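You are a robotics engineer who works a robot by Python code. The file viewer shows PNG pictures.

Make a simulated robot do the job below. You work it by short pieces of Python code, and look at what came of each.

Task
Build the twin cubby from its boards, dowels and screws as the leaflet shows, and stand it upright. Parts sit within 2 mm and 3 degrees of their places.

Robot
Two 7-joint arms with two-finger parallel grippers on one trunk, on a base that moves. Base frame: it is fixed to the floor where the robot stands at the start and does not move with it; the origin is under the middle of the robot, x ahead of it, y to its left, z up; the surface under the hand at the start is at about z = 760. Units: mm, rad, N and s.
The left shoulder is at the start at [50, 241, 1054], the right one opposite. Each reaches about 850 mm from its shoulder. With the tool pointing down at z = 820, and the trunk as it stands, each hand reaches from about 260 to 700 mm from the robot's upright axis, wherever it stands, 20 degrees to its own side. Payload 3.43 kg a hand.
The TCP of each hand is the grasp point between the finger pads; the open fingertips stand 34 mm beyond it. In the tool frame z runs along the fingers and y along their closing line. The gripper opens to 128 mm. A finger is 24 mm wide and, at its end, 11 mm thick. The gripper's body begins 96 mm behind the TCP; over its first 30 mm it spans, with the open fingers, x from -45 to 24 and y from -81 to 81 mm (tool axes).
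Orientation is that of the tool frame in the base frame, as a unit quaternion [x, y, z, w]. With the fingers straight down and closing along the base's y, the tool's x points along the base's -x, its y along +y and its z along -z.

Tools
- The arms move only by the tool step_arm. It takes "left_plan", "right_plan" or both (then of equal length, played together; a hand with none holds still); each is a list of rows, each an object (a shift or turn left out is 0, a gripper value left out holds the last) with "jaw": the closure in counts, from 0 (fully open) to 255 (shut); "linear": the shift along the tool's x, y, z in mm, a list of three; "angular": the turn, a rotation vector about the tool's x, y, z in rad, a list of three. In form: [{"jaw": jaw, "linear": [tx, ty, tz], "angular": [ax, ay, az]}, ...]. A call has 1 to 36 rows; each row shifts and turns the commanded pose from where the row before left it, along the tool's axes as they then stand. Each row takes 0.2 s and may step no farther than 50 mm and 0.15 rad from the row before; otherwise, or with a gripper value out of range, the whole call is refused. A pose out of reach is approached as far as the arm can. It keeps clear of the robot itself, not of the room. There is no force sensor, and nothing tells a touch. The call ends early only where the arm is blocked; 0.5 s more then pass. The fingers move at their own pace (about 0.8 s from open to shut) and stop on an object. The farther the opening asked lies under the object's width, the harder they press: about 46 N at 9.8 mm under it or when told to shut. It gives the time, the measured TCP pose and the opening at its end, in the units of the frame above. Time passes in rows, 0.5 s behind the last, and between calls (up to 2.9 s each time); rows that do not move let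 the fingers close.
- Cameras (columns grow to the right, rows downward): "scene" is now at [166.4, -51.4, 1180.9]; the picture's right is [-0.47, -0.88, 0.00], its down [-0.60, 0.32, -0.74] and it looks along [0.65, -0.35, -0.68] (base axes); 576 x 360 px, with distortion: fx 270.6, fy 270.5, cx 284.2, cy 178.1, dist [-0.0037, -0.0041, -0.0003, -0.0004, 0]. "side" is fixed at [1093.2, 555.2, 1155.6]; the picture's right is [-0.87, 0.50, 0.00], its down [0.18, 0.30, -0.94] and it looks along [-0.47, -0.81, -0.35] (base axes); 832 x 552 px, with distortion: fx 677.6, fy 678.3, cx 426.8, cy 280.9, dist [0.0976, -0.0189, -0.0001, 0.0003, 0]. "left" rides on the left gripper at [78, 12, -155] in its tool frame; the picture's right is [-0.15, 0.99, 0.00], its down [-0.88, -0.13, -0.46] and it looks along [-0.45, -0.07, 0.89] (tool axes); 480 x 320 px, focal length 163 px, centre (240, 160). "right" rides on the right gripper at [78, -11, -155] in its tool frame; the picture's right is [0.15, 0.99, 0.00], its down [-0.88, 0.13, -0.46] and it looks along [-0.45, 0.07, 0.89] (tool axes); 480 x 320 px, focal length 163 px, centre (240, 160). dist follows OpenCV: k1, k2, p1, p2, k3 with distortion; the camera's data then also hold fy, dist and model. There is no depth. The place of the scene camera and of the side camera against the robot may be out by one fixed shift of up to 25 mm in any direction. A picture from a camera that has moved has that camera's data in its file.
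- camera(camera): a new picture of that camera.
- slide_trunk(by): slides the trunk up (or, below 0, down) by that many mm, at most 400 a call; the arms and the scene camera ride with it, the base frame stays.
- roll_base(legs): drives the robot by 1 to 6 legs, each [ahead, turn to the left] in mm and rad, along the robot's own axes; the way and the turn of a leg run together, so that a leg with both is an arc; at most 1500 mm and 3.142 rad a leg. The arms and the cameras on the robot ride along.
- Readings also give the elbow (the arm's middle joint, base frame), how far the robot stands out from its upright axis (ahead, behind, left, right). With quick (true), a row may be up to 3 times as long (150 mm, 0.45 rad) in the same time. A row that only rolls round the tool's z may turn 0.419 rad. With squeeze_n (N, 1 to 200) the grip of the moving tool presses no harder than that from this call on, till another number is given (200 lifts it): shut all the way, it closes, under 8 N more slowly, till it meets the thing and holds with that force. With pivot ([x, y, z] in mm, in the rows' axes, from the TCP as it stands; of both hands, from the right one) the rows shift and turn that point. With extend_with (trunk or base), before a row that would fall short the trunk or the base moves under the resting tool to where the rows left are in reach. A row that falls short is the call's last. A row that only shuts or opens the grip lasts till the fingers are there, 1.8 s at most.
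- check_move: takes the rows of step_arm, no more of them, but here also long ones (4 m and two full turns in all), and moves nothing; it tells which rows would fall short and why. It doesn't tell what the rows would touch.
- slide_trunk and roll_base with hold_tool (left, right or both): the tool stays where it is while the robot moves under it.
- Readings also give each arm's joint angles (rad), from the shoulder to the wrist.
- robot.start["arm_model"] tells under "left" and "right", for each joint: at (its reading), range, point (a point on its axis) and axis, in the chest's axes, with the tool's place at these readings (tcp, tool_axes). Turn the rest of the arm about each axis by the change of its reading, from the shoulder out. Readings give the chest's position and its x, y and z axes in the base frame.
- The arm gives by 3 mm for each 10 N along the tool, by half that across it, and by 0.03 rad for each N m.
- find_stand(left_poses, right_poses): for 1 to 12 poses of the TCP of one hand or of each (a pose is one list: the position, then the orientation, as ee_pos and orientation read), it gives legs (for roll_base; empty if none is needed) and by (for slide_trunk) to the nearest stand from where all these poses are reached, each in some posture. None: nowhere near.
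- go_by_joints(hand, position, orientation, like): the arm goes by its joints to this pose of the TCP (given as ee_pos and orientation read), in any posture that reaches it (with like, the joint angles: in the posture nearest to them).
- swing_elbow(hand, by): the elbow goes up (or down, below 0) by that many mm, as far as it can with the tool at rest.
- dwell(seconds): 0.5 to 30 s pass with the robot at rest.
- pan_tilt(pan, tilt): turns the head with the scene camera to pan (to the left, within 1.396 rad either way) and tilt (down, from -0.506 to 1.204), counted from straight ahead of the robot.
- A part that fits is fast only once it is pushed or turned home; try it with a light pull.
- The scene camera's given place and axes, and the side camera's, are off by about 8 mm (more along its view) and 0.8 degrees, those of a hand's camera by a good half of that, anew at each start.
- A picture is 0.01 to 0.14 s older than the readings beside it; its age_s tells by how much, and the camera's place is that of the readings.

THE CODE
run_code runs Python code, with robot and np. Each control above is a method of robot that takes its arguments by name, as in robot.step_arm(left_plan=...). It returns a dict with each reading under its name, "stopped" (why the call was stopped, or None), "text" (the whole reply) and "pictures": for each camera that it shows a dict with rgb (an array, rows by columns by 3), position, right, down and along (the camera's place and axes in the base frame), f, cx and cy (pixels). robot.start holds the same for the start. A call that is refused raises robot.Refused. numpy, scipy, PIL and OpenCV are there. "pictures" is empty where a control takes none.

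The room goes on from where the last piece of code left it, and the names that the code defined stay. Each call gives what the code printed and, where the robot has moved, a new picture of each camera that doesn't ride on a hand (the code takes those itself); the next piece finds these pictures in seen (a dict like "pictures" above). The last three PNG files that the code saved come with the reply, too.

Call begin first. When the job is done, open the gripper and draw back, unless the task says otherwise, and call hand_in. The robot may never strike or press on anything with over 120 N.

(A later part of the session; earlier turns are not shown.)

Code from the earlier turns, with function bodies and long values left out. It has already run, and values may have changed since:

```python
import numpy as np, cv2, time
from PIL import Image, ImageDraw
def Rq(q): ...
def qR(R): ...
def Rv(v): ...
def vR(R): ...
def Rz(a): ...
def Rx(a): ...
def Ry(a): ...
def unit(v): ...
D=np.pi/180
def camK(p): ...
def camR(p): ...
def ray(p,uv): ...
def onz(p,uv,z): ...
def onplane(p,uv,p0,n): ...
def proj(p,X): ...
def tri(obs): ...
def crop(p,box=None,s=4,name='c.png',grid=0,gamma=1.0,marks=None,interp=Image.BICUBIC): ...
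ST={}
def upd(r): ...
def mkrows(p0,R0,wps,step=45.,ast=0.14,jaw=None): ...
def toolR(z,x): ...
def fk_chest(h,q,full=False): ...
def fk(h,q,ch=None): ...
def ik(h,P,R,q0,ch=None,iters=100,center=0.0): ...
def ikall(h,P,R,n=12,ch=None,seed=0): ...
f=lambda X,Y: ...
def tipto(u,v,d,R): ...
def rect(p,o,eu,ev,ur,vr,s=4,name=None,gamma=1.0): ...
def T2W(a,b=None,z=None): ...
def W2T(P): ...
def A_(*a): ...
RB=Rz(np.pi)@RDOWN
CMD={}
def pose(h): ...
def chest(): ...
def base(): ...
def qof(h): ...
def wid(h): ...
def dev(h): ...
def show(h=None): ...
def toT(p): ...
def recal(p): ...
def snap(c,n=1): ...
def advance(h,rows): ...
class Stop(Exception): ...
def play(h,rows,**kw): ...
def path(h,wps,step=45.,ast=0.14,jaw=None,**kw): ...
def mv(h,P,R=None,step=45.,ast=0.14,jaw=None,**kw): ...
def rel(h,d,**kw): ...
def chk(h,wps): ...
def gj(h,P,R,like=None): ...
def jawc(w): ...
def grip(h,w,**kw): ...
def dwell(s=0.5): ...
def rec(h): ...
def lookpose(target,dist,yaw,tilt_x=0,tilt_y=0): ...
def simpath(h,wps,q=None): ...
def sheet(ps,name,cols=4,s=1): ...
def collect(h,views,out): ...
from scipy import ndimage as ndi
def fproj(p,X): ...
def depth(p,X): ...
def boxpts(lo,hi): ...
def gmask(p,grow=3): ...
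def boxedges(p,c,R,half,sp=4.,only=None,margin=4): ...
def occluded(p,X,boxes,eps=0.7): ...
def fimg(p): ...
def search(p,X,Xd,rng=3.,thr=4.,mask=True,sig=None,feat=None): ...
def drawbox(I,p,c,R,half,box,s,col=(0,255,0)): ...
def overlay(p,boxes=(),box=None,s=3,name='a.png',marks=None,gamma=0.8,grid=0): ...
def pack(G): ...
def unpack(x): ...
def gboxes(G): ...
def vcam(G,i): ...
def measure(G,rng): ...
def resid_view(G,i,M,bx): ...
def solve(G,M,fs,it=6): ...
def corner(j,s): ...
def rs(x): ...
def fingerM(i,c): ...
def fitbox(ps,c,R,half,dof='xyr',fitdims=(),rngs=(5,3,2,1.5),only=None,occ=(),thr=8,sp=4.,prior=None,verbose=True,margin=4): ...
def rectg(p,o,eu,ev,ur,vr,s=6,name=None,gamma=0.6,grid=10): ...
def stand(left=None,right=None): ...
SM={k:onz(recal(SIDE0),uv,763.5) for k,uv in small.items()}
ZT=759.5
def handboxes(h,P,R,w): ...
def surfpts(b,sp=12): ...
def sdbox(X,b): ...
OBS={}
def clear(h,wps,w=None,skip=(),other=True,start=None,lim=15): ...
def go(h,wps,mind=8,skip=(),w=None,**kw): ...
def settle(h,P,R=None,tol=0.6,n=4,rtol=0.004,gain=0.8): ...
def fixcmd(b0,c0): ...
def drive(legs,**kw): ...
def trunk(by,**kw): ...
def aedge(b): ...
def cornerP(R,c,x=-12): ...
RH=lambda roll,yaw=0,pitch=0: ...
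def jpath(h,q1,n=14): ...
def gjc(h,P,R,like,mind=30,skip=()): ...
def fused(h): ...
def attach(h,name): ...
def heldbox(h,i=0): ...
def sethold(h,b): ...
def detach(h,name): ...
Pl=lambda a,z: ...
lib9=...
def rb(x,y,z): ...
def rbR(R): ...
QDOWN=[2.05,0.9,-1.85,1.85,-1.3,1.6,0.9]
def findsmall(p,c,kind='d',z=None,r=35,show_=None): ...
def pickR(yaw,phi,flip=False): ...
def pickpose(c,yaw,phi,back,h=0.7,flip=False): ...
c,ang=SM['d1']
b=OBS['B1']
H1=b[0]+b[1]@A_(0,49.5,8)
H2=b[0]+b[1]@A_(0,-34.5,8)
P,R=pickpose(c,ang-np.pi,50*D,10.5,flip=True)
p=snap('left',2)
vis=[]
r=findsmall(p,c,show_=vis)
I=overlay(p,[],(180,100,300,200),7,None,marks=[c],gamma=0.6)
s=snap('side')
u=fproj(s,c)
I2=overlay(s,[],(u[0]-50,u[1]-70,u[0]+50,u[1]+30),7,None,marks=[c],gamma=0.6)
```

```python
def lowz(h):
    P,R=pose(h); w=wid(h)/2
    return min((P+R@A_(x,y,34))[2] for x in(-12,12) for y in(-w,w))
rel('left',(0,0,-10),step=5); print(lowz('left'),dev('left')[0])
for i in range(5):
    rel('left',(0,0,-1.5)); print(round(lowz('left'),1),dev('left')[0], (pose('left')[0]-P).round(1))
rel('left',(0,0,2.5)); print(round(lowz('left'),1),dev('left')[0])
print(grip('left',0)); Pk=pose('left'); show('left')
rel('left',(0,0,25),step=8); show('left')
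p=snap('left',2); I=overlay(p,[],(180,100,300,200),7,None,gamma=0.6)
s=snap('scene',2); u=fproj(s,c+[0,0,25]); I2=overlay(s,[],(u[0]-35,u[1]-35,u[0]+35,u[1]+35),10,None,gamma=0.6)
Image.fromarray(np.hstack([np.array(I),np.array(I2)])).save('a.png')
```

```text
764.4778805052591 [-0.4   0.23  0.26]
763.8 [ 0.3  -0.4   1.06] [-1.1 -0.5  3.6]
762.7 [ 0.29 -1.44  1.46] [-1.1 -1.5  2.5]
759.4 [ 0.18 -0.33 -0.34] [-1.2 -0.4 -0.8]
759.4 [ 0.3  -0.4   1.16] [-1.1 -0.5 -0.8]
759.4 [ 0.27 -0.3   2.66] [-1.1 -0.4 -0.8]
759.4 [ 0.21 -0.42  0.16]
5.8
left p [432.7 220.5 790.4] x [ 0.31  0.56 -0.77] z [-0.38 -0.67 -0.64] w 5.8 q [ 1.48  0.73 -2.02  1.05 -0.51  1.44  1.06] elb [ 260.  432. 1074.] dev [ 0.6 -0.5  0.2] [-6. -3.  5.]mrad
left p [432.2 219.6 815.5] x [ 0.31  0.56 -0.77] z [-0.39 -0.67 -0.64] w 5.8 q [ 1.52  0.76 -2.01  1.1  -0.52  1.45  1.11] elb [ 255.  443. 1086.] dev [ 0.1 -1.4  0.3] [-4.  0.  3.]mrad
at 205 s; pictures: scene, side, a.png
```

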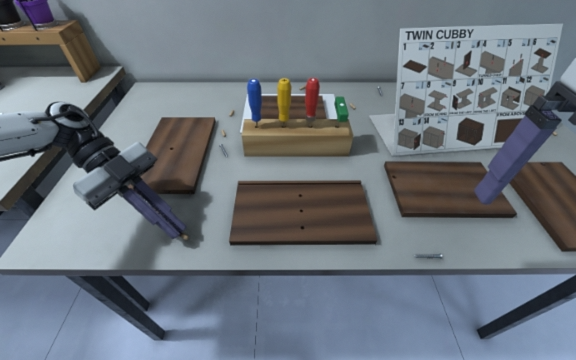

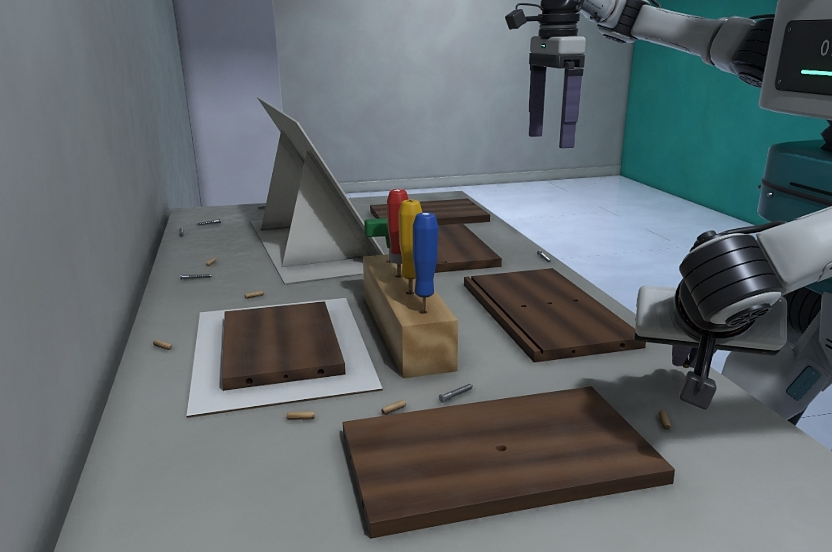

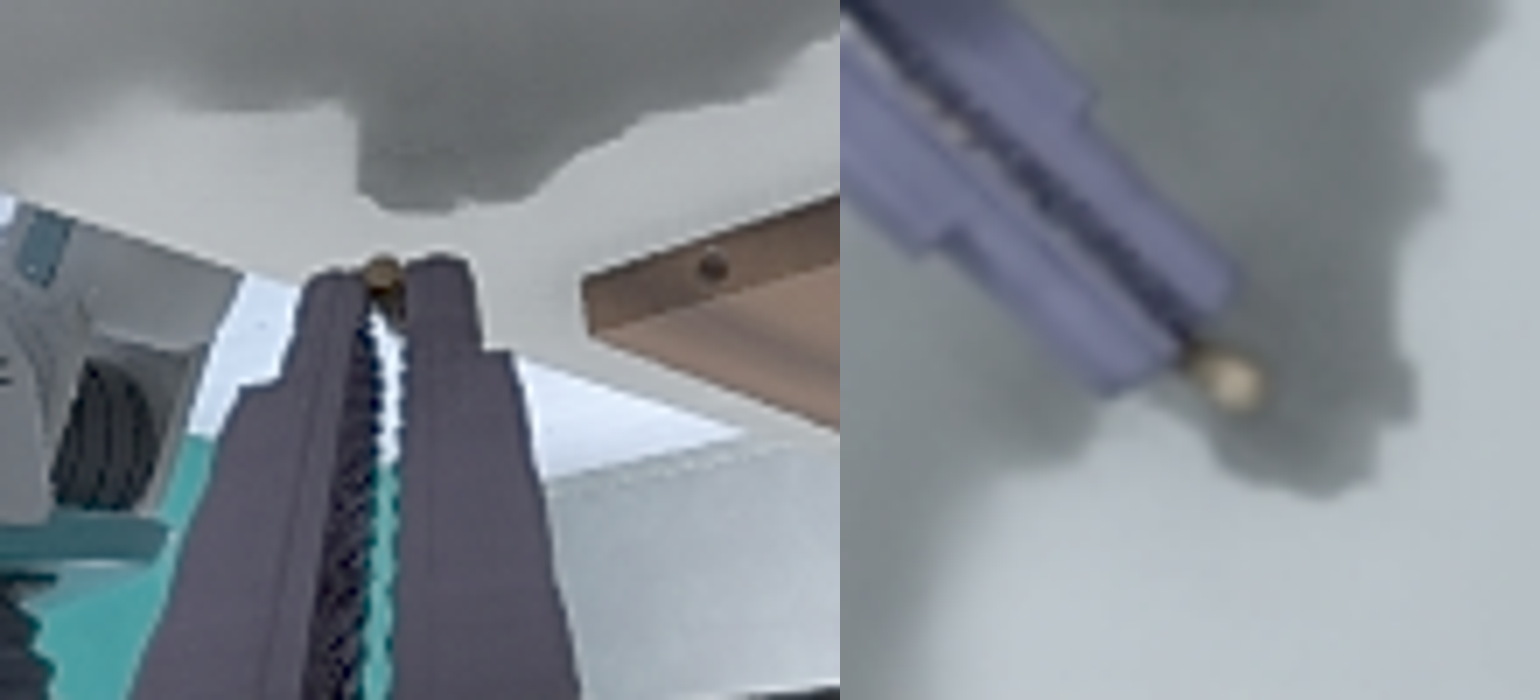

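```python
d=A_(np.cos(ang-np.pi),np.sin(ang-np.pi),0)
tipT=Pk[1].T@(c+d*15-Pk[0]); tipT[1]=0; dT=unit(A_(*(Pk[1].T@d))*[1,0,1]); print(tipT,dT)
def inspose(tipT,dT,target,psi,dirw=(0,0,-1)):
    phi=np.arctan2(-dT[0],dT[2]); R=Rz(psi)@RB@Ry(phi)
    return np.array(target,float)-R@tipT,R
P,R=inspose(tipT,dT,H2+[0,0,10],-20*D)
Pm=A_(440,120,900)
go('left',[(CMD['left'][0]+[0,0,60],None),(Pm,Rz(20*D)@RB@Ry(0)),(P+[-20,0,50],R),(P,R)],mind=8); print(settle('left',P,R)); show('left')
def tipw(h,tipT,dT):
    P,R=pose(h); return P+R@tipT,R@dT
def multi(ps,X,rad=25,marks=None,name='a.png',boxes=(),size=480,gamma=0.6):
    ims=[]
    for p in ps:
        u=fproj(p,X); r=max(8,int(round(rad*p['f']/max(30,depth(p,X)))))
        u=np.round(u).astype(int)
        I=overlay(p,boxes,(u[0]-r,u[1]-r,u[0]+r,u[1]+r),size/(2*r),None,marks=marks,gamma=gamma).resize((size,size))
        ims.append(np.array(I))
    im=np.hstack(ims)
    if name: Image.fromarray(im).save(name)
    return im
t,dw=tipw('left',tipT,dT)
ps=[snap('side',3),snap('left',3),snap('scene',3)]
multi(ps,t,35,[t,t-dw*30,H2]);
```

```text
[-6.73  0.   50.23] [-0.64 -0.    0.77]
[ 0.7   0.6  -0.85]
left p [504.3 -27.8 829.3] x [ 0.73 -0.26  0.64] z [ 0.6  -0.22 -0.77] w 5.8 q [ 1.87  0.12 -2.23  1.76 -2.25  0.81  1.73] elb [ 321.  263. 1189.] dev [-1.1 -1.1 -0.4] [-3.  1.  7.]mrad
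at 211 s; pictures: scene, side, a.png
```

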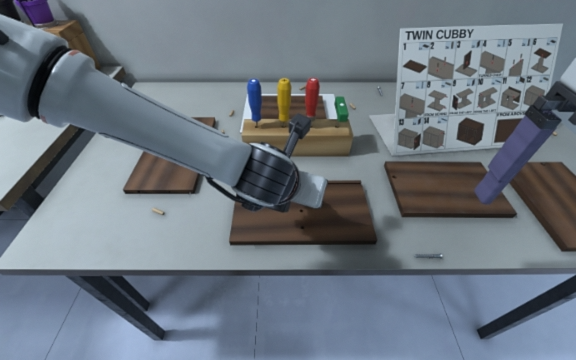

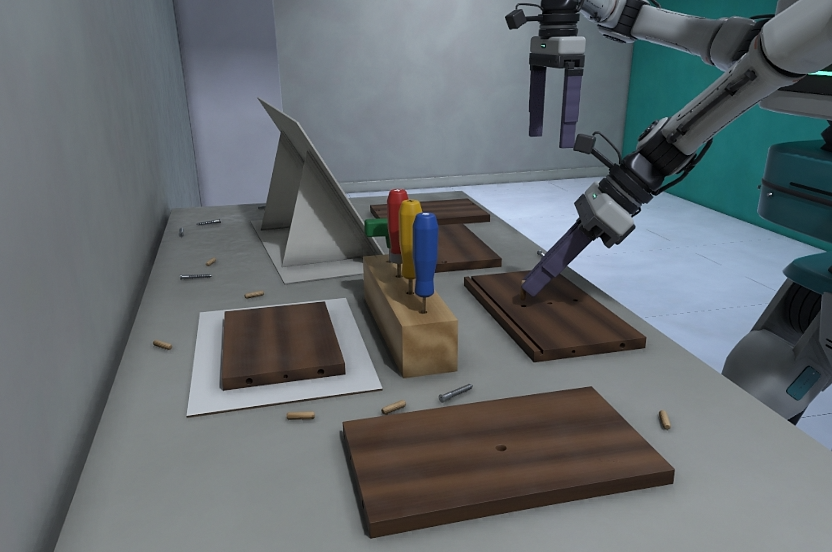

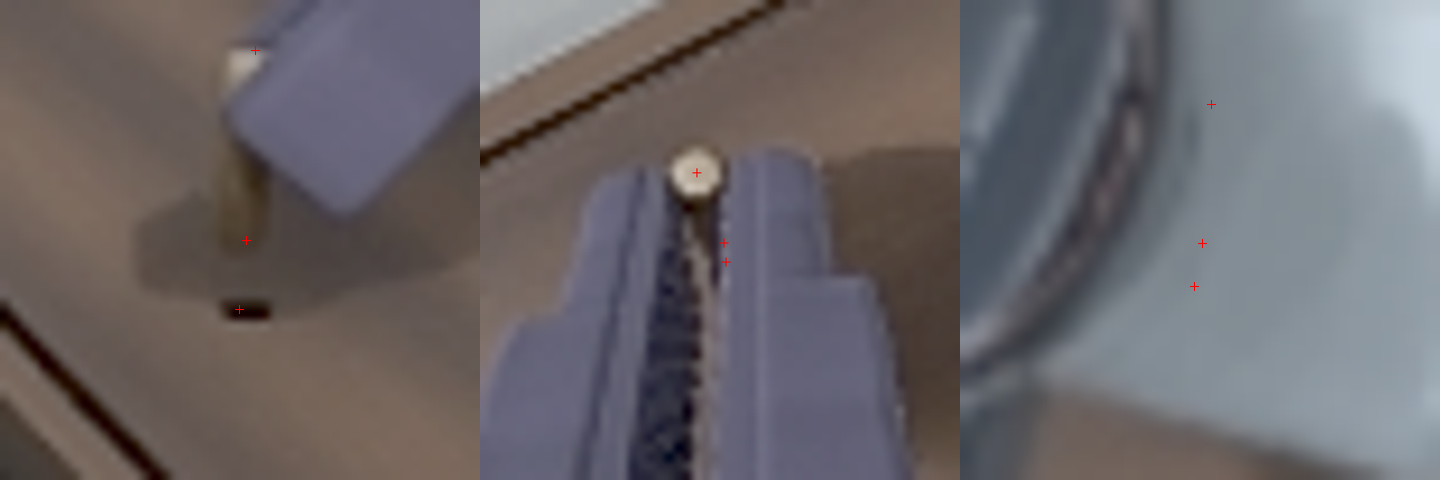

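```python
b=OBS['B1']
bl=fitbox([ps[1]],*b,dof='xyzpqr',prior=(0.7,0.003)); print(bl[0]-b[0], bl[0]+bl[1]@A_(0,-34.5,8)-H2)
bs=fitbox([ps[0]],*b,dof='xyr'); print(bs[0]-b[0])
Ht=bl[0]+bl[1]@A_(0,-34.5,8); Ht[0]=(Ht[0]+H2[0]-1)/2
print('target',Ht,'tip',t)
def st(h,tipT,H): 
    t=pose(h)[0]+pose(h)[1]@tipT; print('tip-H',(t-H).round(1),'dev',dev(h)[0].round(1),(dev(h)[1]*1000).round(0),'w',wid(h)); return t-H
e=st('left',tipT,Ht); rel('left',-e+[0,0,3],step=5); e=st('left',tipT,Ht)
for i in range(3):
    if np.hypot(*e[:2])<0.5: break
    rel('left',-e*[0.8,0.8,0]); e=st('left',tipT,Ht)
for i in range(5):
    rel('left',(0,0,-2)); e=st('left',tipT,Ht)
t,dw=tipw('left',tipT,dT)
ps=[snap('side',3),snap('left',3)]
multi(ps,t,35,[t,t-dw*30,Ht]);
```

```text
fitbox n 124 med 0.03 inl 1.00 dx [-1.8 -0.8 -0.1 -0.   0.  -0. ] sd [0.1 0.3 0.2 0.2 0.2 0.1]
[-1.83 -0.81 -0.09] [-1.83 -0.81 -0.1 ]
fitbox n 208 med 0.12 inl 0.99 dx [-0.5  0.2 -0. ] sd [0.1 0.2 0.1]
[-0.55  0.24  0.  ]
target [528.87 -37.25 775.4 ] tip [529.52 -36.99 786.31]
tip-H [ 0.7  0.3 10.9] dev [-1.1 -1.1 -0.4] [-3.  1.  7.] w 5.8
tip-H [2.1 0.9 1.3] dev [ 1.  -0.2 -2.1] [-3.  1.  7.] w 5.8
tip-H [ 1.4 -0.7  2.8] dev [ 2.1 -1.1 -0.6] [-2.  3.  7.] w 5.8
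tip-H [-0.6  0.6  2.9] dev [ 1.2 -0.4 -0.5] [-2.  3.  7.] w 5.8
tip-H [-1.4 -1.5  3. ] dev [-0.1 -2.  -0.4] [-2.  3.  7.] w 5.8
tip-H [-1.7 -2.4  0.3] dev [-0.3 -2.9 -1.1] [-2.  3.  7.] w 5.8
tip-H [-1.2  0.3 -2.2] dev [ 0.1 -0.2 -1.6] [-2.  3.  7.] w 5.8
tip-H [ 0.5  1.2 -3.5] dev [ 1.6  0.5 -1. ] [ 0. -3. 11.] w 5.8
tip-H [ 0.1  1.7 -2.7] dev [1.1 1.3 1.7] [-1. -8.  2.] w 5.8
tip-H [ 0.2  0.4 -3.4] dev [ 1.  -0.2  3. ] [  2. -10.   5.] w 5.8
at 216 s; pictures: scene, side, a.png
```

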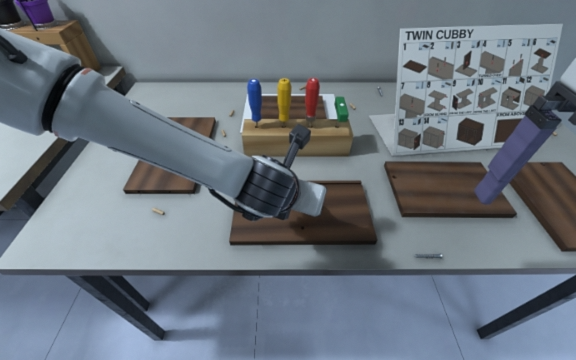

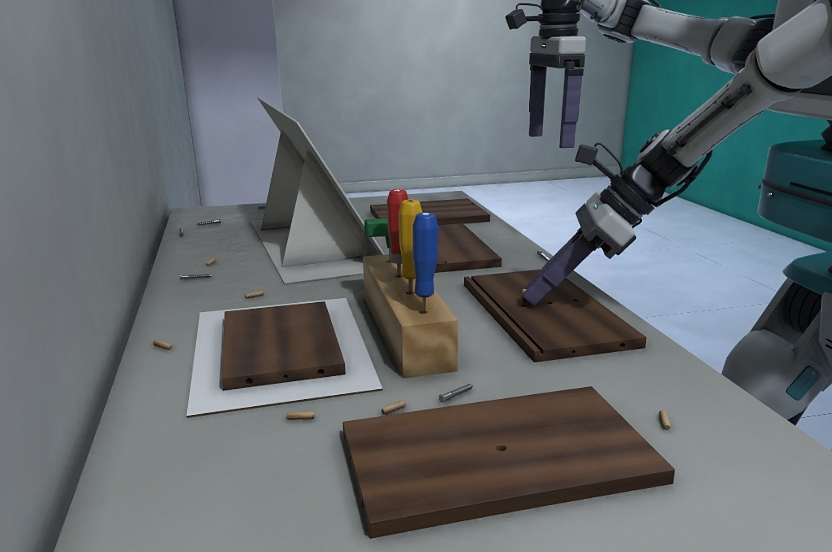

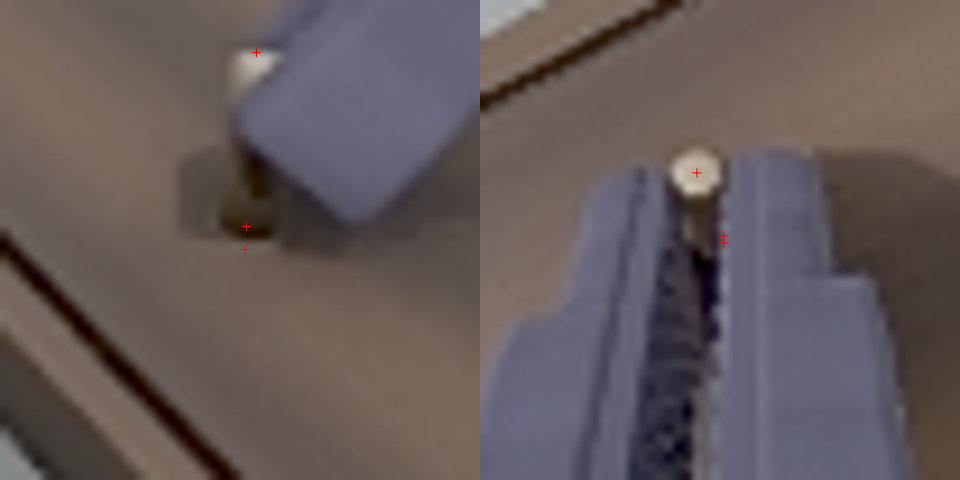

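```python
for i in range(6):
    rel('left',(0,0,-1.5)); e=st('left',tipT,Ht)
    if e[2]<-7.5 or dev('left')[0][2]>8: break
t,dw=tipw('left',tipT,dT)
ps=[snap('side',3),snap('left',3)]
multi(ps,t,35,[t,t-dw*30,Ht]);
```

```text
tip-H [ 0.1  0.3 -3.7] dev [ 0.9 -0.1  4.1] [ -1. -11.   1.] w 5.8
tip-H [ 0.   1.2 -4.5] dev [0.7 0.8 4.7] [ -4. -14.   3.] w 5.8
tip-H [ 1.7  0.3 -6.7] dev [ 2.3 -0.   3.9] [ -4. -17.   4.] w 5.8
tip-H [ 0.9  1.1 -6.5] dev [1.4 0.6 5.6] [ -3. -19.   5.] w 5.8
tip-H [ 0.7  0.1 -6.4] dev [ 1.1 -0.3  7.1] [ -5. -21.   5.] w 5.8
tip-H [-0.1  0.4 -7.5] dev [0.3 0.  7.5] [ -5. -21.   5.] w 5.8
at 219 s; pictures: scene, side, a.png
```

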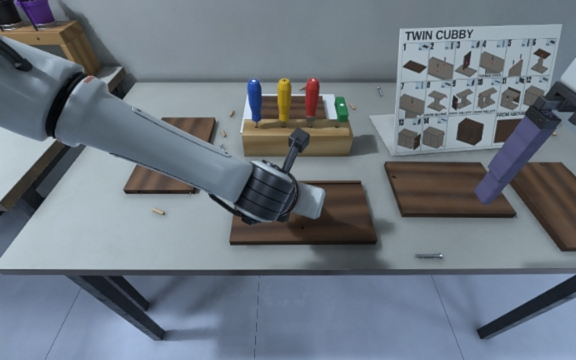

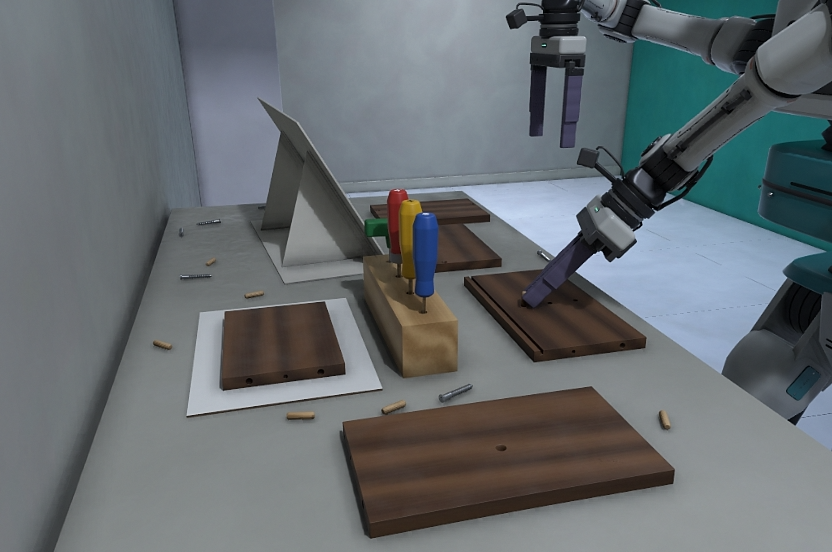

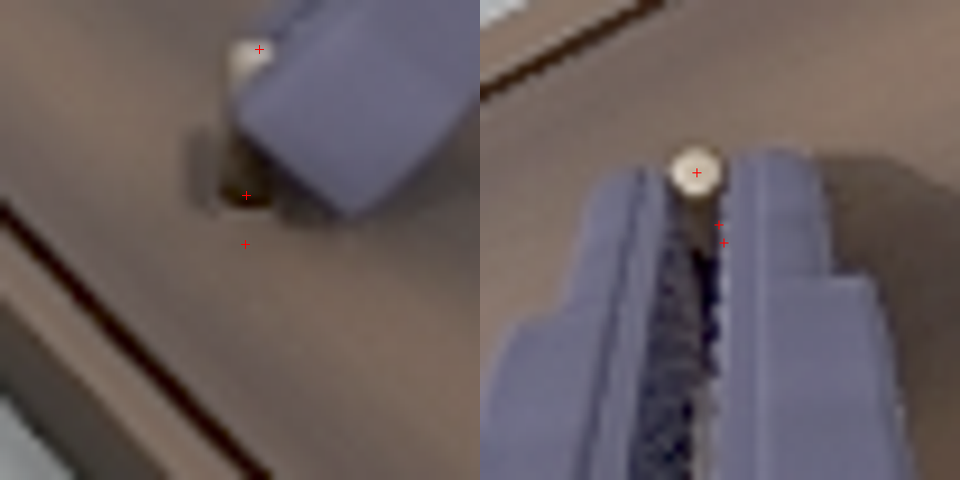

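```python
rel('left',(0,0,6.5)); st('left',tipT,Ht)
grip('left',22); 
path('left',[(CMD['left'][0]-CMD['left'][1][:,2]*25+[0,0,10],None)],step=12)
s=snap('side',3)
Rv_=Rz(-20*D)@RB
Pp=Ht+[0,0,24+34]
go('left',[(Pp+[-10,0,25],Rv_),(Pp+[0,0,8],Rv_)],jaw=255); print(settle('left',Pp+[0,0,8],Rv_))
def tipz(h): P,R=pose(h); return P+R[:,2]*34
for i in range(14):
    rel('left',(0,0,-2.5)); t=tipz('left')-Ht; dz=dev('left')[0][2]; print(t.round(1),round(dz,1))
    if dz>16: break
rel('left',(0,0,dz+25),step=15)
s2=snap('side',3)
multi([s,s2],Ht+[0,0,10],30,[Ht,Ht+[0,0,18],Ht+[0,0,20]]);
```

```text
tip-H [-0.4  0.4 -7.5] dev [ 0.3 -0.1  1.3] [ -2. -13.   3.] w 5.8
[-0.73 -0.37  0.8 ]
[-0.2 -0.2 28.2] -1.2
[ 0.2  2.3 25.6] -1.3
[-0.5  1.  23.9] -0.5
[-0.1  2.4 23.1] 1.2
[-0.2  2.3 23. ] 3.6
[-0.1  2.4 23. ] 6.1
[-0.1  2.7 21.8] 7.4
[-0.3  2.5 20. ] 8.1
[ 0.1  1.3 20.7] 11.3
[-0.8  0.2 20. ] 13.1
[-0.7  0.3 20. ] 15.6
[-0.8  0.2 19.9] 18.0
at 233 s; pictures: scene, side, a.png
```

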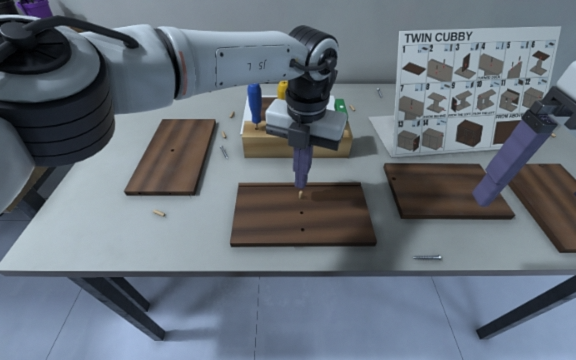

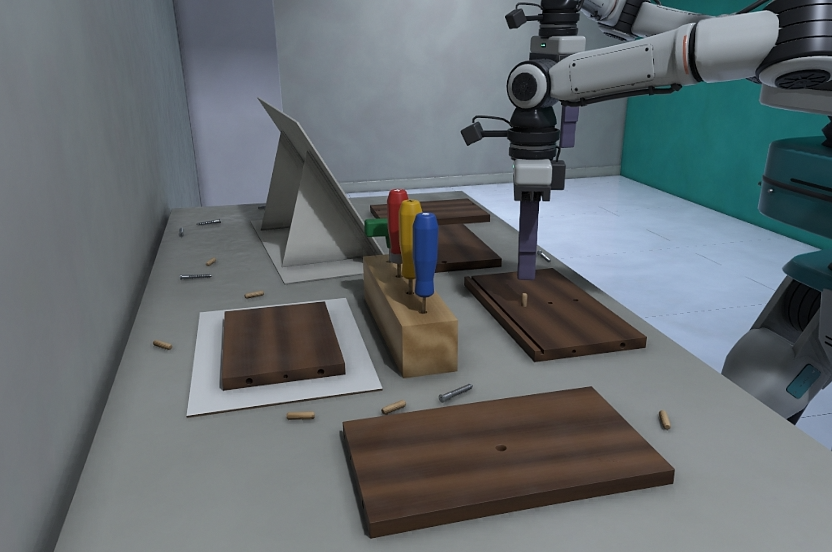

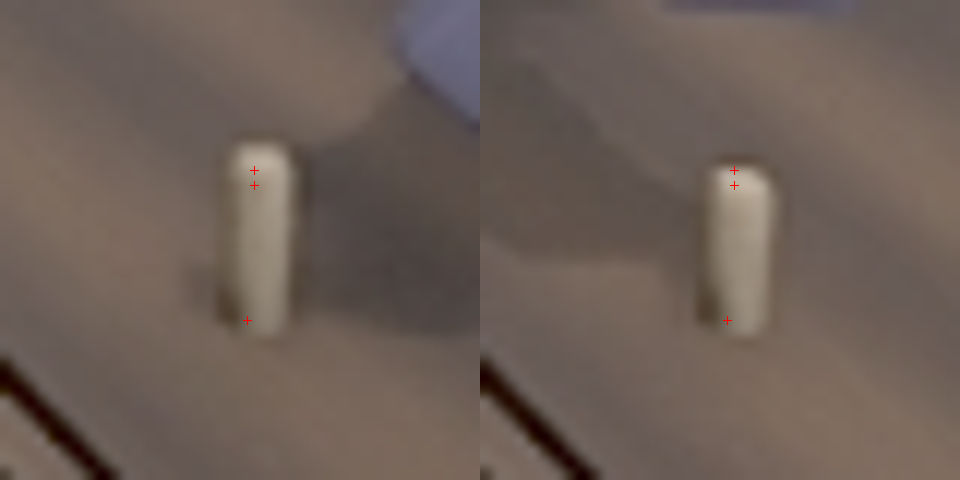

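```python
lib10 = r'''
def pickR(yaw,phi,flip=False):
    R=Rz(yaw)@RB@Ry(phi)
    return R@Rz(np.pi) if flip else R
def pickpose(c,yaw,phi,back,h=0.7,flip=False,z0=None):
    R=pickR(yaw,phi,flip); d=A_(np.cos(yaw),np.sin(yaw),0)
    return cornerP(R,A_(c[0],c[1],(ZT if z0 is None else z0)+h)-d*back,12 if flip else -12),R
def lowz(h):
    P,R=pose(h); w=wid(h)/2
    return min((P+R@A_(x,y,34))[2] for x in(-12,12) for y in(-w,w))
def tipz(h): P,R=pose(h); return P+R[:,2]*34
def tipw(h,tipT,dT):
    P,R=pose(h); return P+R@tipT,R@dT
IN={}
def touchdown(h,z0=None):
    z0=ZT if z0 is None else z0
    rel(h,(0,0,z0+3-lowz(h)),step=6)
    for i in range(5):
        if lowz(h)<z0+0.6: break
        rel(h,(0,0,-min(2,lowz(h)-z0+0.5)))
def pick_slant(h,c,yaw,L=30,rad=4,phi=50*D,rear=4.5,flip=True,via=(),open_=24,z0=None,skip=(),lift=40):
    P,R=pickpose(c,yaw,phi,L/2-rear,flip=flip,z0=z0)
    if abs(wid(h)-open_)>3: grip(h,open_)
    go(h,list(via)+[(P+[0,0,60],R),(P+[0,0,12],R)],mind=4,skip=skip); settle(h,P+[0,0,12],R,tol=0.8)
    touchdown(h,z0)
    e=(P-pose(h)[0])*[1,1,0]; d=A_(np.cos(yaw),np.sin(yaw),0)
    if abs(e@d)>1.2: rel(h,e+[0,0,1.5]); touchdown(h,z0)
    w=grip(h,0); Pk,Rk=pose(h)
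    cc=A_(c[0],c[1],(ZT if z0 is None else z0)+rad)
    tipT=Rk.T@(cc+d*L/2-Pk); tipT[1]=0; dT=unit((Rk.T@d)*[1,0,1]); IN[h]=(tipT,dT,L)
    rel(h,(0,0,lift),step=12); print('picked w',w,wid(h),'tipT',tipT.round(1),dT.round(3))
    return w
def inspose(tipT,dT,target,psi):
    phi=np.arctan2(-dT[0],dT[2]); R=Rz(psi)@RB@Ry(phi)
    return np.array(target,float)-R@tipT,R
def st(h,H,q=False):
    t=pose(h)[0]+pose(h)[1]@IN[h][0]
    if not q: print('tip-H',(t-H).round(1),'dev',dev(h)[0].round(1),(dev(h)[1]*1000).round(0),'w',wid(h))
    return t-H
def lower_in(h,H,depth_=7.,dmax=7.5,first=3.):
    e=st(h,H,1); rel(h,-e+[0,0,first],step=5); e=st(h,H,1)
    for i in range(4):
        if np.hypot(*e[:2])<0.7: break
        rel(h,-e*[0.7,0.7,0]); e=st(h,H,1)
    st(h,H); dz0=dev(h)[0][2]; log=[]
    for i in range(14):
        corr=-e*[0.5,0.5,0] if e[2]>-1.5 else np.zeros(3)
        rel(h,corr+[0,0,-1.8]); e=st(h,H,1); dz=dev(h)[0][2]; log.append((*e.round(1),round(dz,1)))
        if e[2]<-depth_ or dz>dmax: break
        if e[2]>-1.2 and dz>4: print('stuck on the surface'); break
    print(np.array(log).tolist()); return e,dz
def let_go(h,dz,w=22,back=25):
    rel(h,(0,0,max(0,dz-1))); grip(h,w)
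    path(h,[(CMD[h][0]-CMD[h][1][:,2]*back+[0,0,10],None)],step=12); IN.pop(h,None)
def press(h,X,R,dmax=16,via=(),above=8,stop=None,step=2.5,up=25,skip=(),n=20):
    """closed fingertips press down on the point X (top of the thing)"""
    X=np.array(X,float); Pp=X-R[:,2]*34
    if wid(h)>3: grip(h,0)
    go(h,list(via)+[(Pp+[0,0,above+14],R),(Pp+[0,0,above],R)],mind=3,skip=skip); settle(h,Pp+[0,0,above],R,tol=1.0,n=3)
    log=[]
    for i in range(n):
        rel(h,(0,0,-step)); t=tipz(h)-X; dz=dev(h)[0][2]; log.append((round(t[2],1),round(dz,1)))
        if dz>dmax or (stop is not None and t[2]<stop): break
    print('press',np.array(log).tolist(),'xy',t[:2].round(1))
    rel(h,(0,0,dz+up),step=12); return t[2]
'''
open('lib10.py','w').write(lib10); exec(lib10)
OBS['dw1']=(Ht+[0,0,10],np.eye(3),A_(4,4,10)); H2t=Ht.copy()
c,ang=SM['d2']
pick_slant('left',c,ang-np.pi,via=[(A_(450,100,900),Rz(20*D)@RB)])
tipT,dT,L=IN['left']
H1t=H1+(H2t-H2)
P,R=inspose(tipT,dT,H1t+[0,0,10],-20*D)
go('left',[(A_(440,120,900),Rz(20*D)@RB),(P+[-20,0,50],R),(P,R)],mind=8); print(settle('left',P,R)); show('left')
t,dw=tipw('left',tipT,dT)
ps=[snap('side',3),snap('left',3)]
bl=fitbox([ps[1]],*OBS['B1'],dof='xyzpqr',prior=(0.7,0.003)); Hl=bl[0]+bl[1]@A_(0,49.5,8); print(Hl-H1t)
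multi(ps,t,35,[t,t-dw*30,H1t]);
```

```text
picked w 6.0 6.0 tipT [-4.7  0.  48.4] [-0.65 -0.    0.76]
[ 1.06  0.39 -0.31]
left p [417.8 -29.8 825.7] x [ 0.72 -0.26  0.65] z [ 0.61 -0.22 -0.76] w 6.0 q [ 1.75  0.17 -2.11  2.05 -2.44  1.13  1.88] elb [ 326.  278. 1160.] dev [-13.9 -10.4  16.3] [-11. -12.   7.]mrad
fitbox n 173 med 0.03 inl 0.99 dx [-1.2 -1.6 -0.2  0.   0.1 -0.1] sd [0.2 0.2 0.1 0.2 0.2 0.2]
[ 0.2  -0.78 -0.03]
at 252 s; pictures: scene, side, a.png
```

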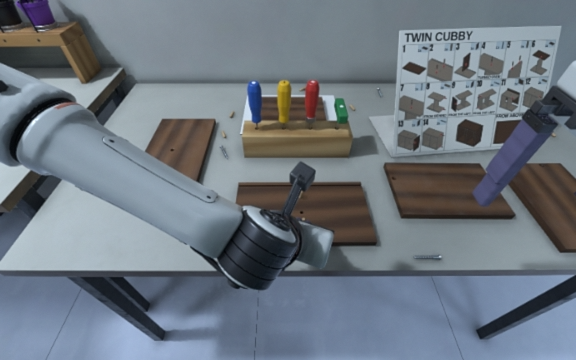

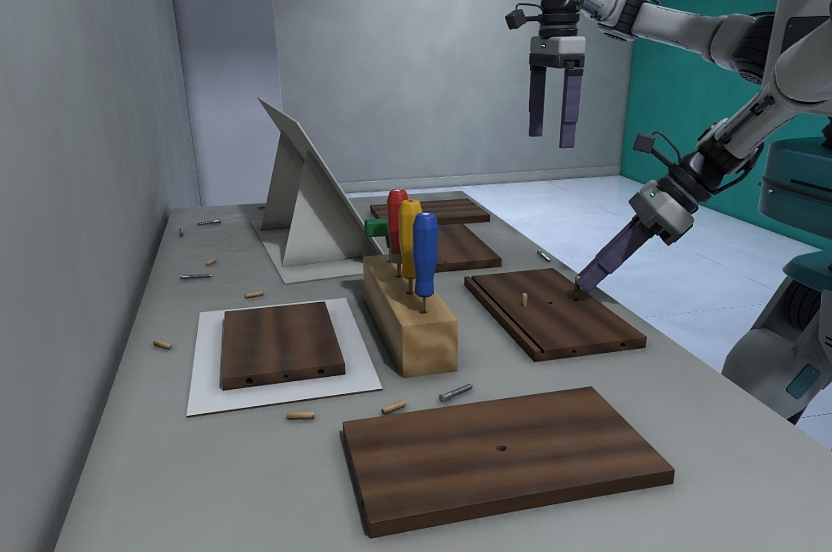

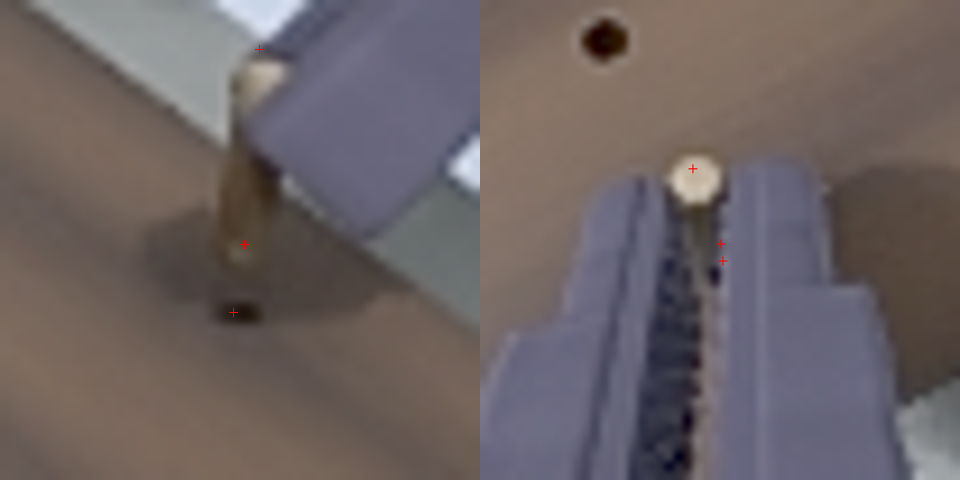

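```python
lib11 = r'''
LOG=[]
KNOWN=('time_s','left_ee_pos','left_orientation','left_gripper_width','left_joint angles','left_elbow','right_ee_pos','right_orientation','right_gripper_width','right_joint angles','right_elbow','trunk travel','robot x','stands out','chest position','chest axes','head pan')
def odd(r): return [l for l in r['text'].split('\n') if not l.startswith(KNOWN) and 'joints allow a turn' not in l]
def play(h,rows,**kw):
    r=None
    for i in range(0,len(rows),36):
        d0=dev(h)[0]; t0=ST['time_s']
        r=upd(robot.step_arm(**{h+'_plan':rows[i:i+36]},**kw))
        if r['stopped']:
            CMD[h]=pose(h); show(h); print(odd(r))
            raise Stop(str(r['stopped']))
        advance(h,rows[i:i+36]); d1=dev(h)[0]; LOG.append((h,len(rows[i:i+36]),CMD[h][0].round(1),d1.round(1),round(ST['time_s']-t0,1)))
        if odd(r): print('NOTE',odd(r))
        if np.linalg.norm(d1-d0)>6 and not QUIET[0]: print('dev jump',h,d0.round(1),d1.round(1),'rows',len(rows))
    return r
QUIET=[False]
'''
open('lib11.py','w').write(lib11); exec(lib11)
print(list(ST.keys()))
r=rel('left',(0,0,20)); print(r['text']); show('left')
rel('left',(20,20,0)); show('left')
rel('left',(-20,-20,-20)); show('left')
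```

```text
['stopped', 'time_s', 'left_ee_pos', 'left_orientation', 'left_gripper_width', 'left_joint angles', 'left_elbow', 'right_ee_pos', 'right_orientation', 'right_gripper_width', 'right_joint angles', 'right_elbow', 'trunk travel left (down, up)', 'robot x, y, heading', 'stands out', 'chest position', 'chest axes', 'head pan, tilt', 'arm_model', "right joints allow a turn about the tool's z of", 'right hand out of reach, approached as far as the arm can', "left joints allow a turn about the tool's z of", 'left hand out of reach, approached as far as the arm can']
time_s: 253.1
left_ee_pos: [394.3, -142.8, 845.9]
left_orientation: [0.892, -0.291, 0.328, 0.107]
left_gripper_width: 6.0
left_joint angles: [1.792, 0.192, -2.073, 2.073, -2.382, 1.136, 1.852]
left_elbow: [387.1, 184.9, 1170.7]
right_ee_pos: [264.4, -420.7, 999.3]
right_orientation: [0.99, -0.14, 0.001, 0.0]
right_gripper_width: 127.9
right_joint angles: [2.072, 1.169, -1.768, 1.923, -1.297, 1.754, 0.761]
right_elbow: [-8.2, -539.4, 1175.3]
left joints allow a turn about the tool's z of: [1.92, -1.92]
trunk travel left (down, up): [-283.0, 118.0]
robot x, y, heading: [-34.1, 5.0, -0.278]
stands out: [501.0, 280.0, 351.0, 584.0]
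chest position: [-28.2, 7.5, 1112.4]
chest axes: [[0.9614, -0.2753, -0.0001], [0.2753, 0.9614, 0.0], [0.0001, -0.0001, 1.0]]
head pan, tilt: [0.0, 0.799]
left p [418.4 -27.9 845.9] x [ 0.72 -0.26  0.65] z [ 0.61 -0.22 -0.76] w 6.0 q [ 1.79  0.19 -2.07  2.07 -2.38  1.14  1.85] elb [ 321.  285. 1171.] dev [-13.2  -8.4  16.5] [ -9. -14.   9.]mrad
left p [434.9  -7.9 846.7] x [ 0.72 -0.26  0.65] z [ 0.61 -0.22 -0.76] w 6.0 q [ 1.81  0.26 -2.11  2.06 -2.39  1.07  1.81] elb [ 319.  305. 1176.] dev [-16.7  -8.4  17.3] [ -9. -14.   9.]mrad
left p [416.9 -27.8 825.4] x [ 0.71 -0.26  0.65] z [ 0.61 -0.22 -0.76] w 6.0 q [ 1.74  0.18 -2.1   2.05 -2.45  1.14  1.88] elb [ 324.  278. 1154.] dev [-14.8  -8.3  16. ] [ -9. -16.  10.]mrad
at 254 s; pictures: scene, side
```

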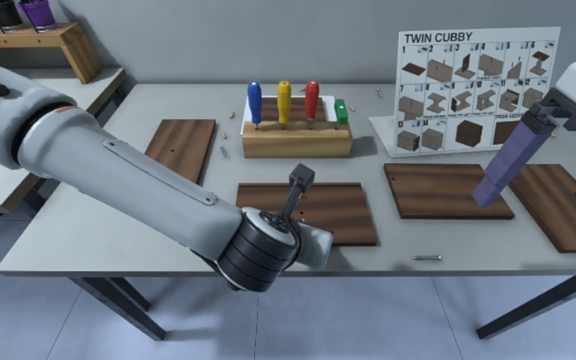

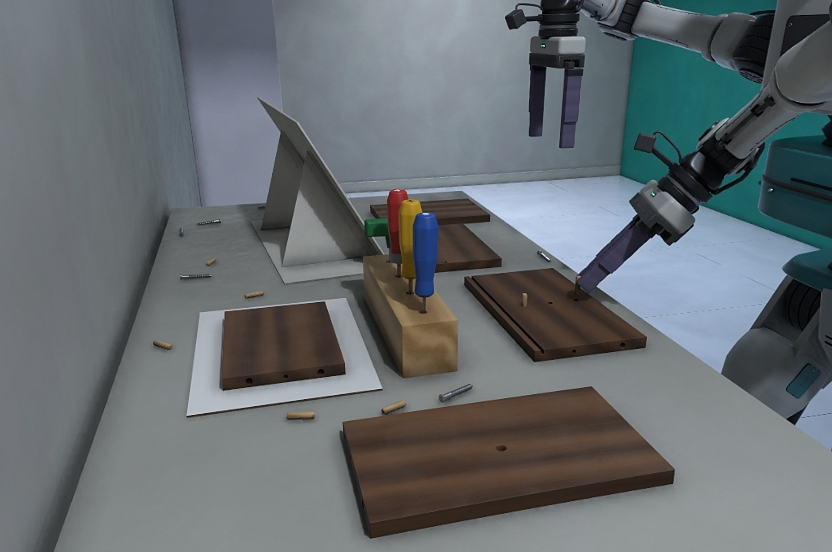

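```python
print(ST['left hand out of reach, approached as far as the arm can'])
lib11=lib11.replace("if r['stopped']:","if r['stopped'] or any('out of reach' in k for k in r):").replace("raise Stop(str(r['stopped']))","raise Stop(str(r['stopped'])+' '+str(odd(r)))")
lib11+=r'''
def anchor(h): CMD[h]=pose(h)
'''
open('lib11.py','w').write(lib11); exec(lib11)
anchor('left')
H=(H1t+Hl)/2; H[2]=H1t[2]
e,dz=lower_in('left',H,depth_=6)
t,dw=tipw('left',tipT,dT)
ps=[snap('side',3),snap('left',3)]
multi(ps,t,35,[t,t-dw*30,H]);
```

```text
row 1 (row 1: the arm is stretched; short by 8.0 mm and 0.0 rad)
tip-H [-0.2 -0.   2.5] dev [-0.2 -0.6 -0.4] [-2.  4. -5.] w 6.0
[[1.0, 0.3, 1.9, 0.8], [-0.9, 0.6, -0.6, 0.1], [1.0, -0.1, -1.1, 1.4], [-0.2, 0.6, -1.6, 2.6], [-0.8, 1.0, -3.6, 2.3], [0.7, 0.1, -3.6, 4.0], [1.3, -0.5, -3.8, 5.6], [1.5, -1.6, -5.2, 5.9], [1.6, -1.6, -5.3, 7.7]]
at 261 s; pictures: scene, side, a.png
```

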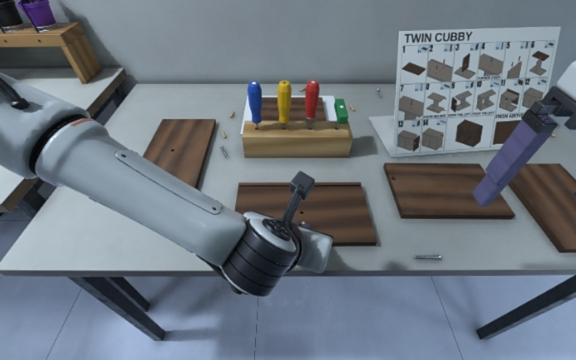

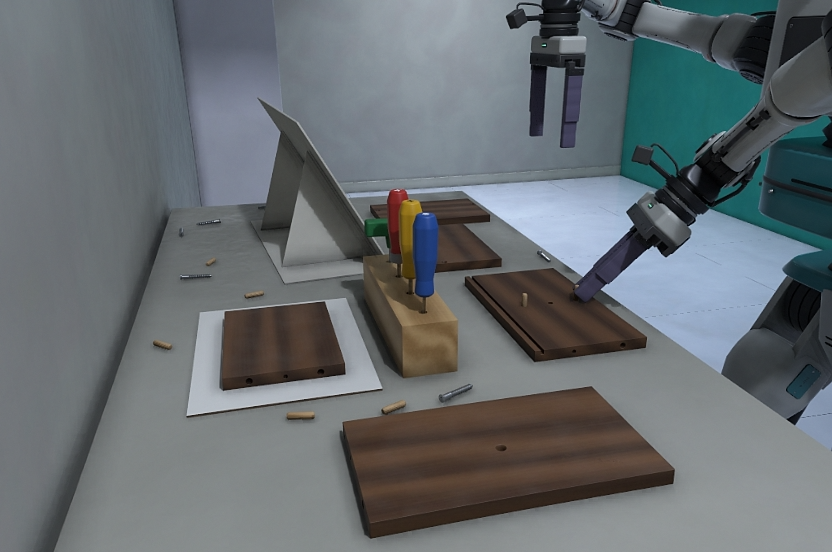

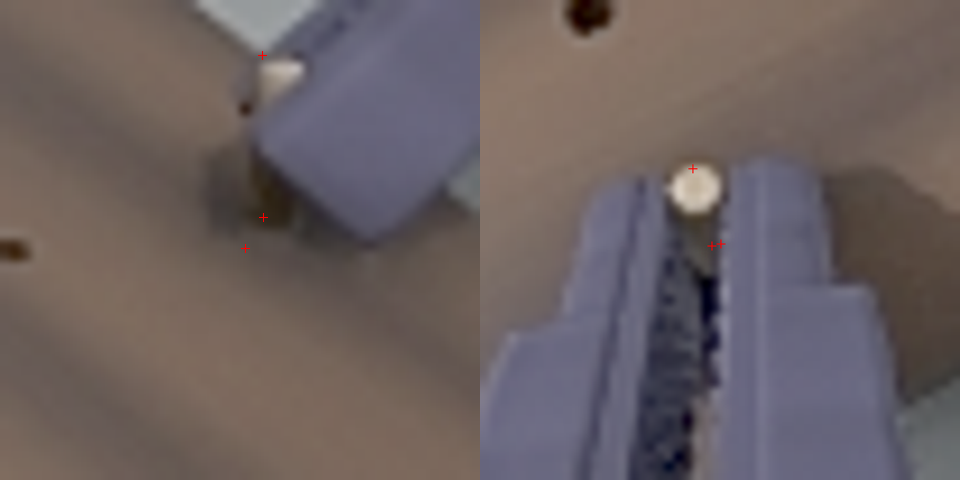

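```python
let_go('left',dz)
t=press('left',H+[0,0,24],Rz(-20*D)@RB,via=[(H+[-10,0,85],Rz(-20*D)@RB)])
go('left',[(A_(440,60,900),Rz(-20*D)@RB)])
s=snap('side',3); p=snap('left',3)
b=fitbox([s],*OBS['B1']); print(b[0],vR(b[1])/D)
OBS['dw2']=(H+[0,0,10],np.eye(3),A_(4,4,10))
Hs=[b[0]+b[1]@A_(0,y,z) for y in(49.5,-34.5) for z in(8,28)]
multi([s,p],b[0]+b[1]@A_(0,7.5,18),60,Hs,size=640);
```

```text
dev jump left [ 1.6 -2.   7.7] [ 1.9 -2.   1.2] rows 1
press [[3.7, -1.5], [0.9, -1.8], [0.4, 0.2], [0.4, 2.7], [-0.6, 4.2], [-1.5, 5.8], [-2.1, 7.7], [-3.1, 9.2], [-3.8, 11.0], [-4.1, 13.2], [-5.0, 14.8], [-5.0, 17.3]] xy [0.7 1.6]
dev jump left [ 1.8 -1.5 17.3] [1.1 0.1 0.2] rows 4
fitbox n 218 med 0.10 inl 1.00 dx [-2.  -1.6  0.3] sd [0.1 0.2 0.1]
[493.83 -38.74 767.5 ] [ 0.    0.   91.32]
at 275 s; pictures: scene, side, a.png
```

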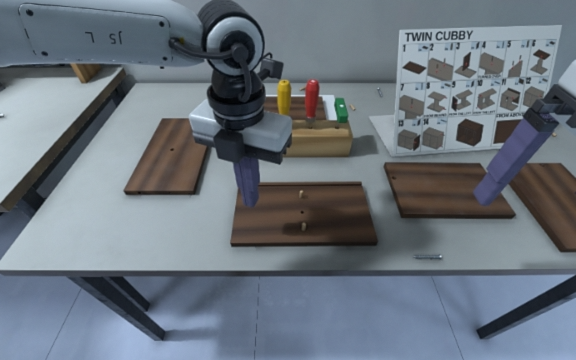

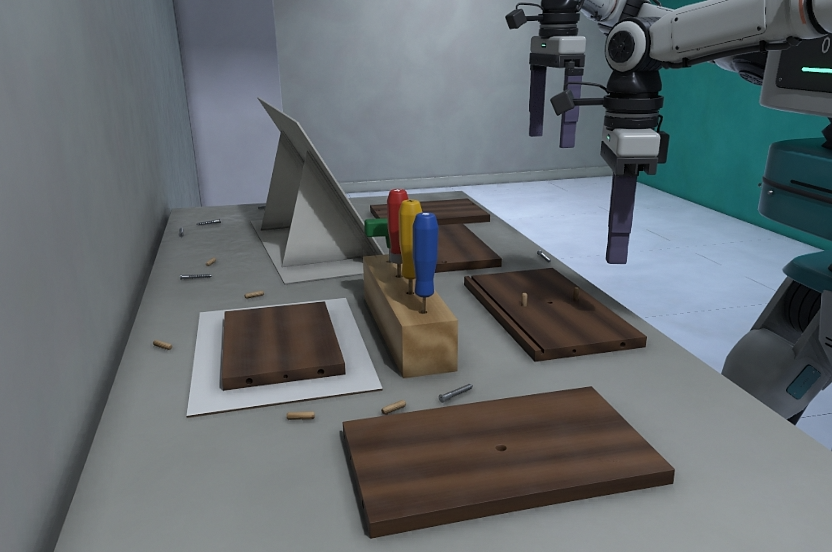

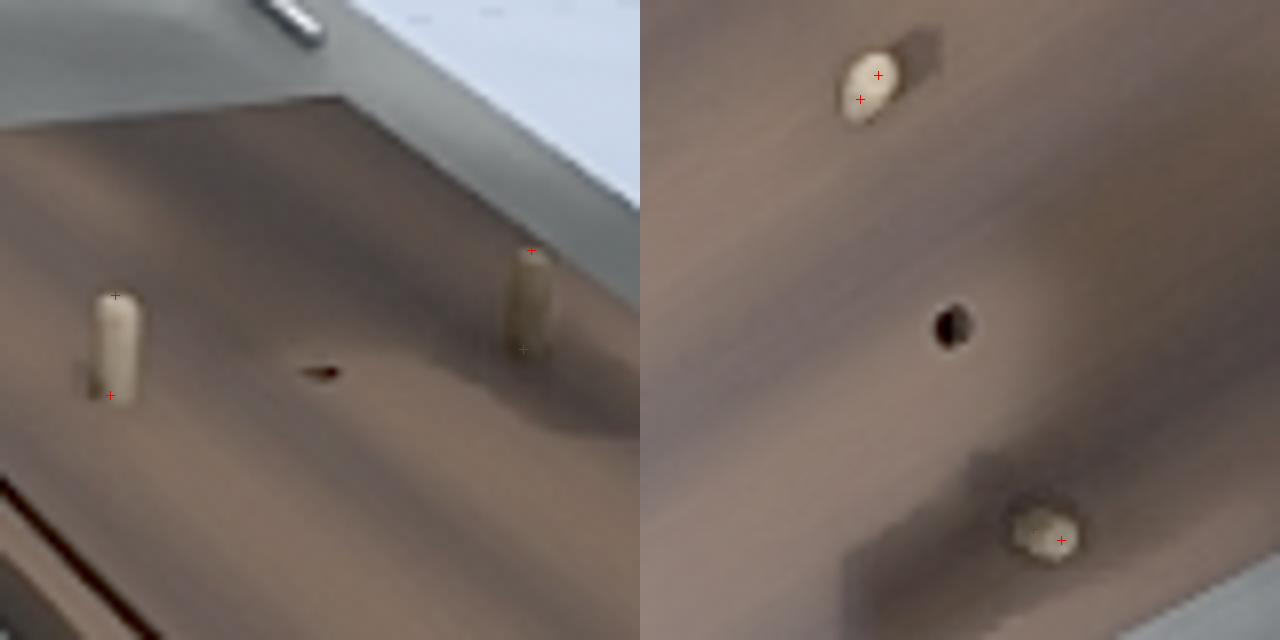

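```python
QUIET[0]=True
OBS['B1']=b; OBS['dw1']=(b[0]+b[1]@A_(0,-34.5,18),np.eye(3),A_(4,4,10)); OBS['dw2']=(b[0]+b[1]@A_(0,49.5,18),np.eye(3),A_(4,4,10))
grip('left',128)
go('left',[(rb(400,270,980),RB)]); go('right',[(rb(330,-380,1020),RB)])
drive([(210,0)])
go('left',[(A_(680,215,900),RB@Ry(20*D))]); show('left')
p=snap('left',3); s=snap('side',3); vis=[]
for k in('d3','d4','s1'):
    c0=SM[k] if not isinstance(SM[k],tuple) else SM[k][0]
    r=findsmall(p,c0,k[0],show_=vis); print(k,r[0],r[1]/D,r[2:])
    r2=findsmall(s,c0,k[0],show_=vis); print(k,r2[0],r2[1]/D,r2[2:])
    SM[k]=((r[0]+r2[0])/2,(r[1]+r2[1])/2)
sheet(vis,'a.png',6,0.85); crop(p,(100,0,400,160),4,'b.png',gamma=0.8);
```

```text
base [177.64  -2.43  -0.01] 
left p [684.4 215.5 897.6] x [0.94 0.   0.34] z [ 0.34 -0.   -0.94] w 127.8 q [ 1.94  0.85 -2.    1.96 -1.72  1.19  1.14] elb [ 438.  460. 1180.] dev [ 4.4  0.5 -2.4] [-5. -3.  1.]mrad
d3 [770.92 176.21 763.5 ] 23.89143757556803 (np.float64(30.007912416502435), np.float64(8.333239439432594))
d3 [769.25 196.95 763.5 ] 1.6439050119779388 (np.float64(69.09161527702416), np.float64(42.15367660414899))
d4 [873.49 167.1  763.5 ] -11.882269128977002 (np.float64(31.579393822844942), np.float64(8.4464543705816))
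d4 [872.43 167.9  763.5 ] -15.029883051055945 (np.float64(30.298807237123796), np.float64(14.542936143190028))
s1 [693.7  161.94 763.5 ] 29.44789485837865 (np.float64(48.46521843489684), np.float64(13.24482169782254))
s1 [691.65 165.71 763.5 ] 28.48535920071191 (np.float64(54.25769860015755), np.float64(15.414141607108844))
at 283 s; pictures: scene, side, a.png, b.png
```

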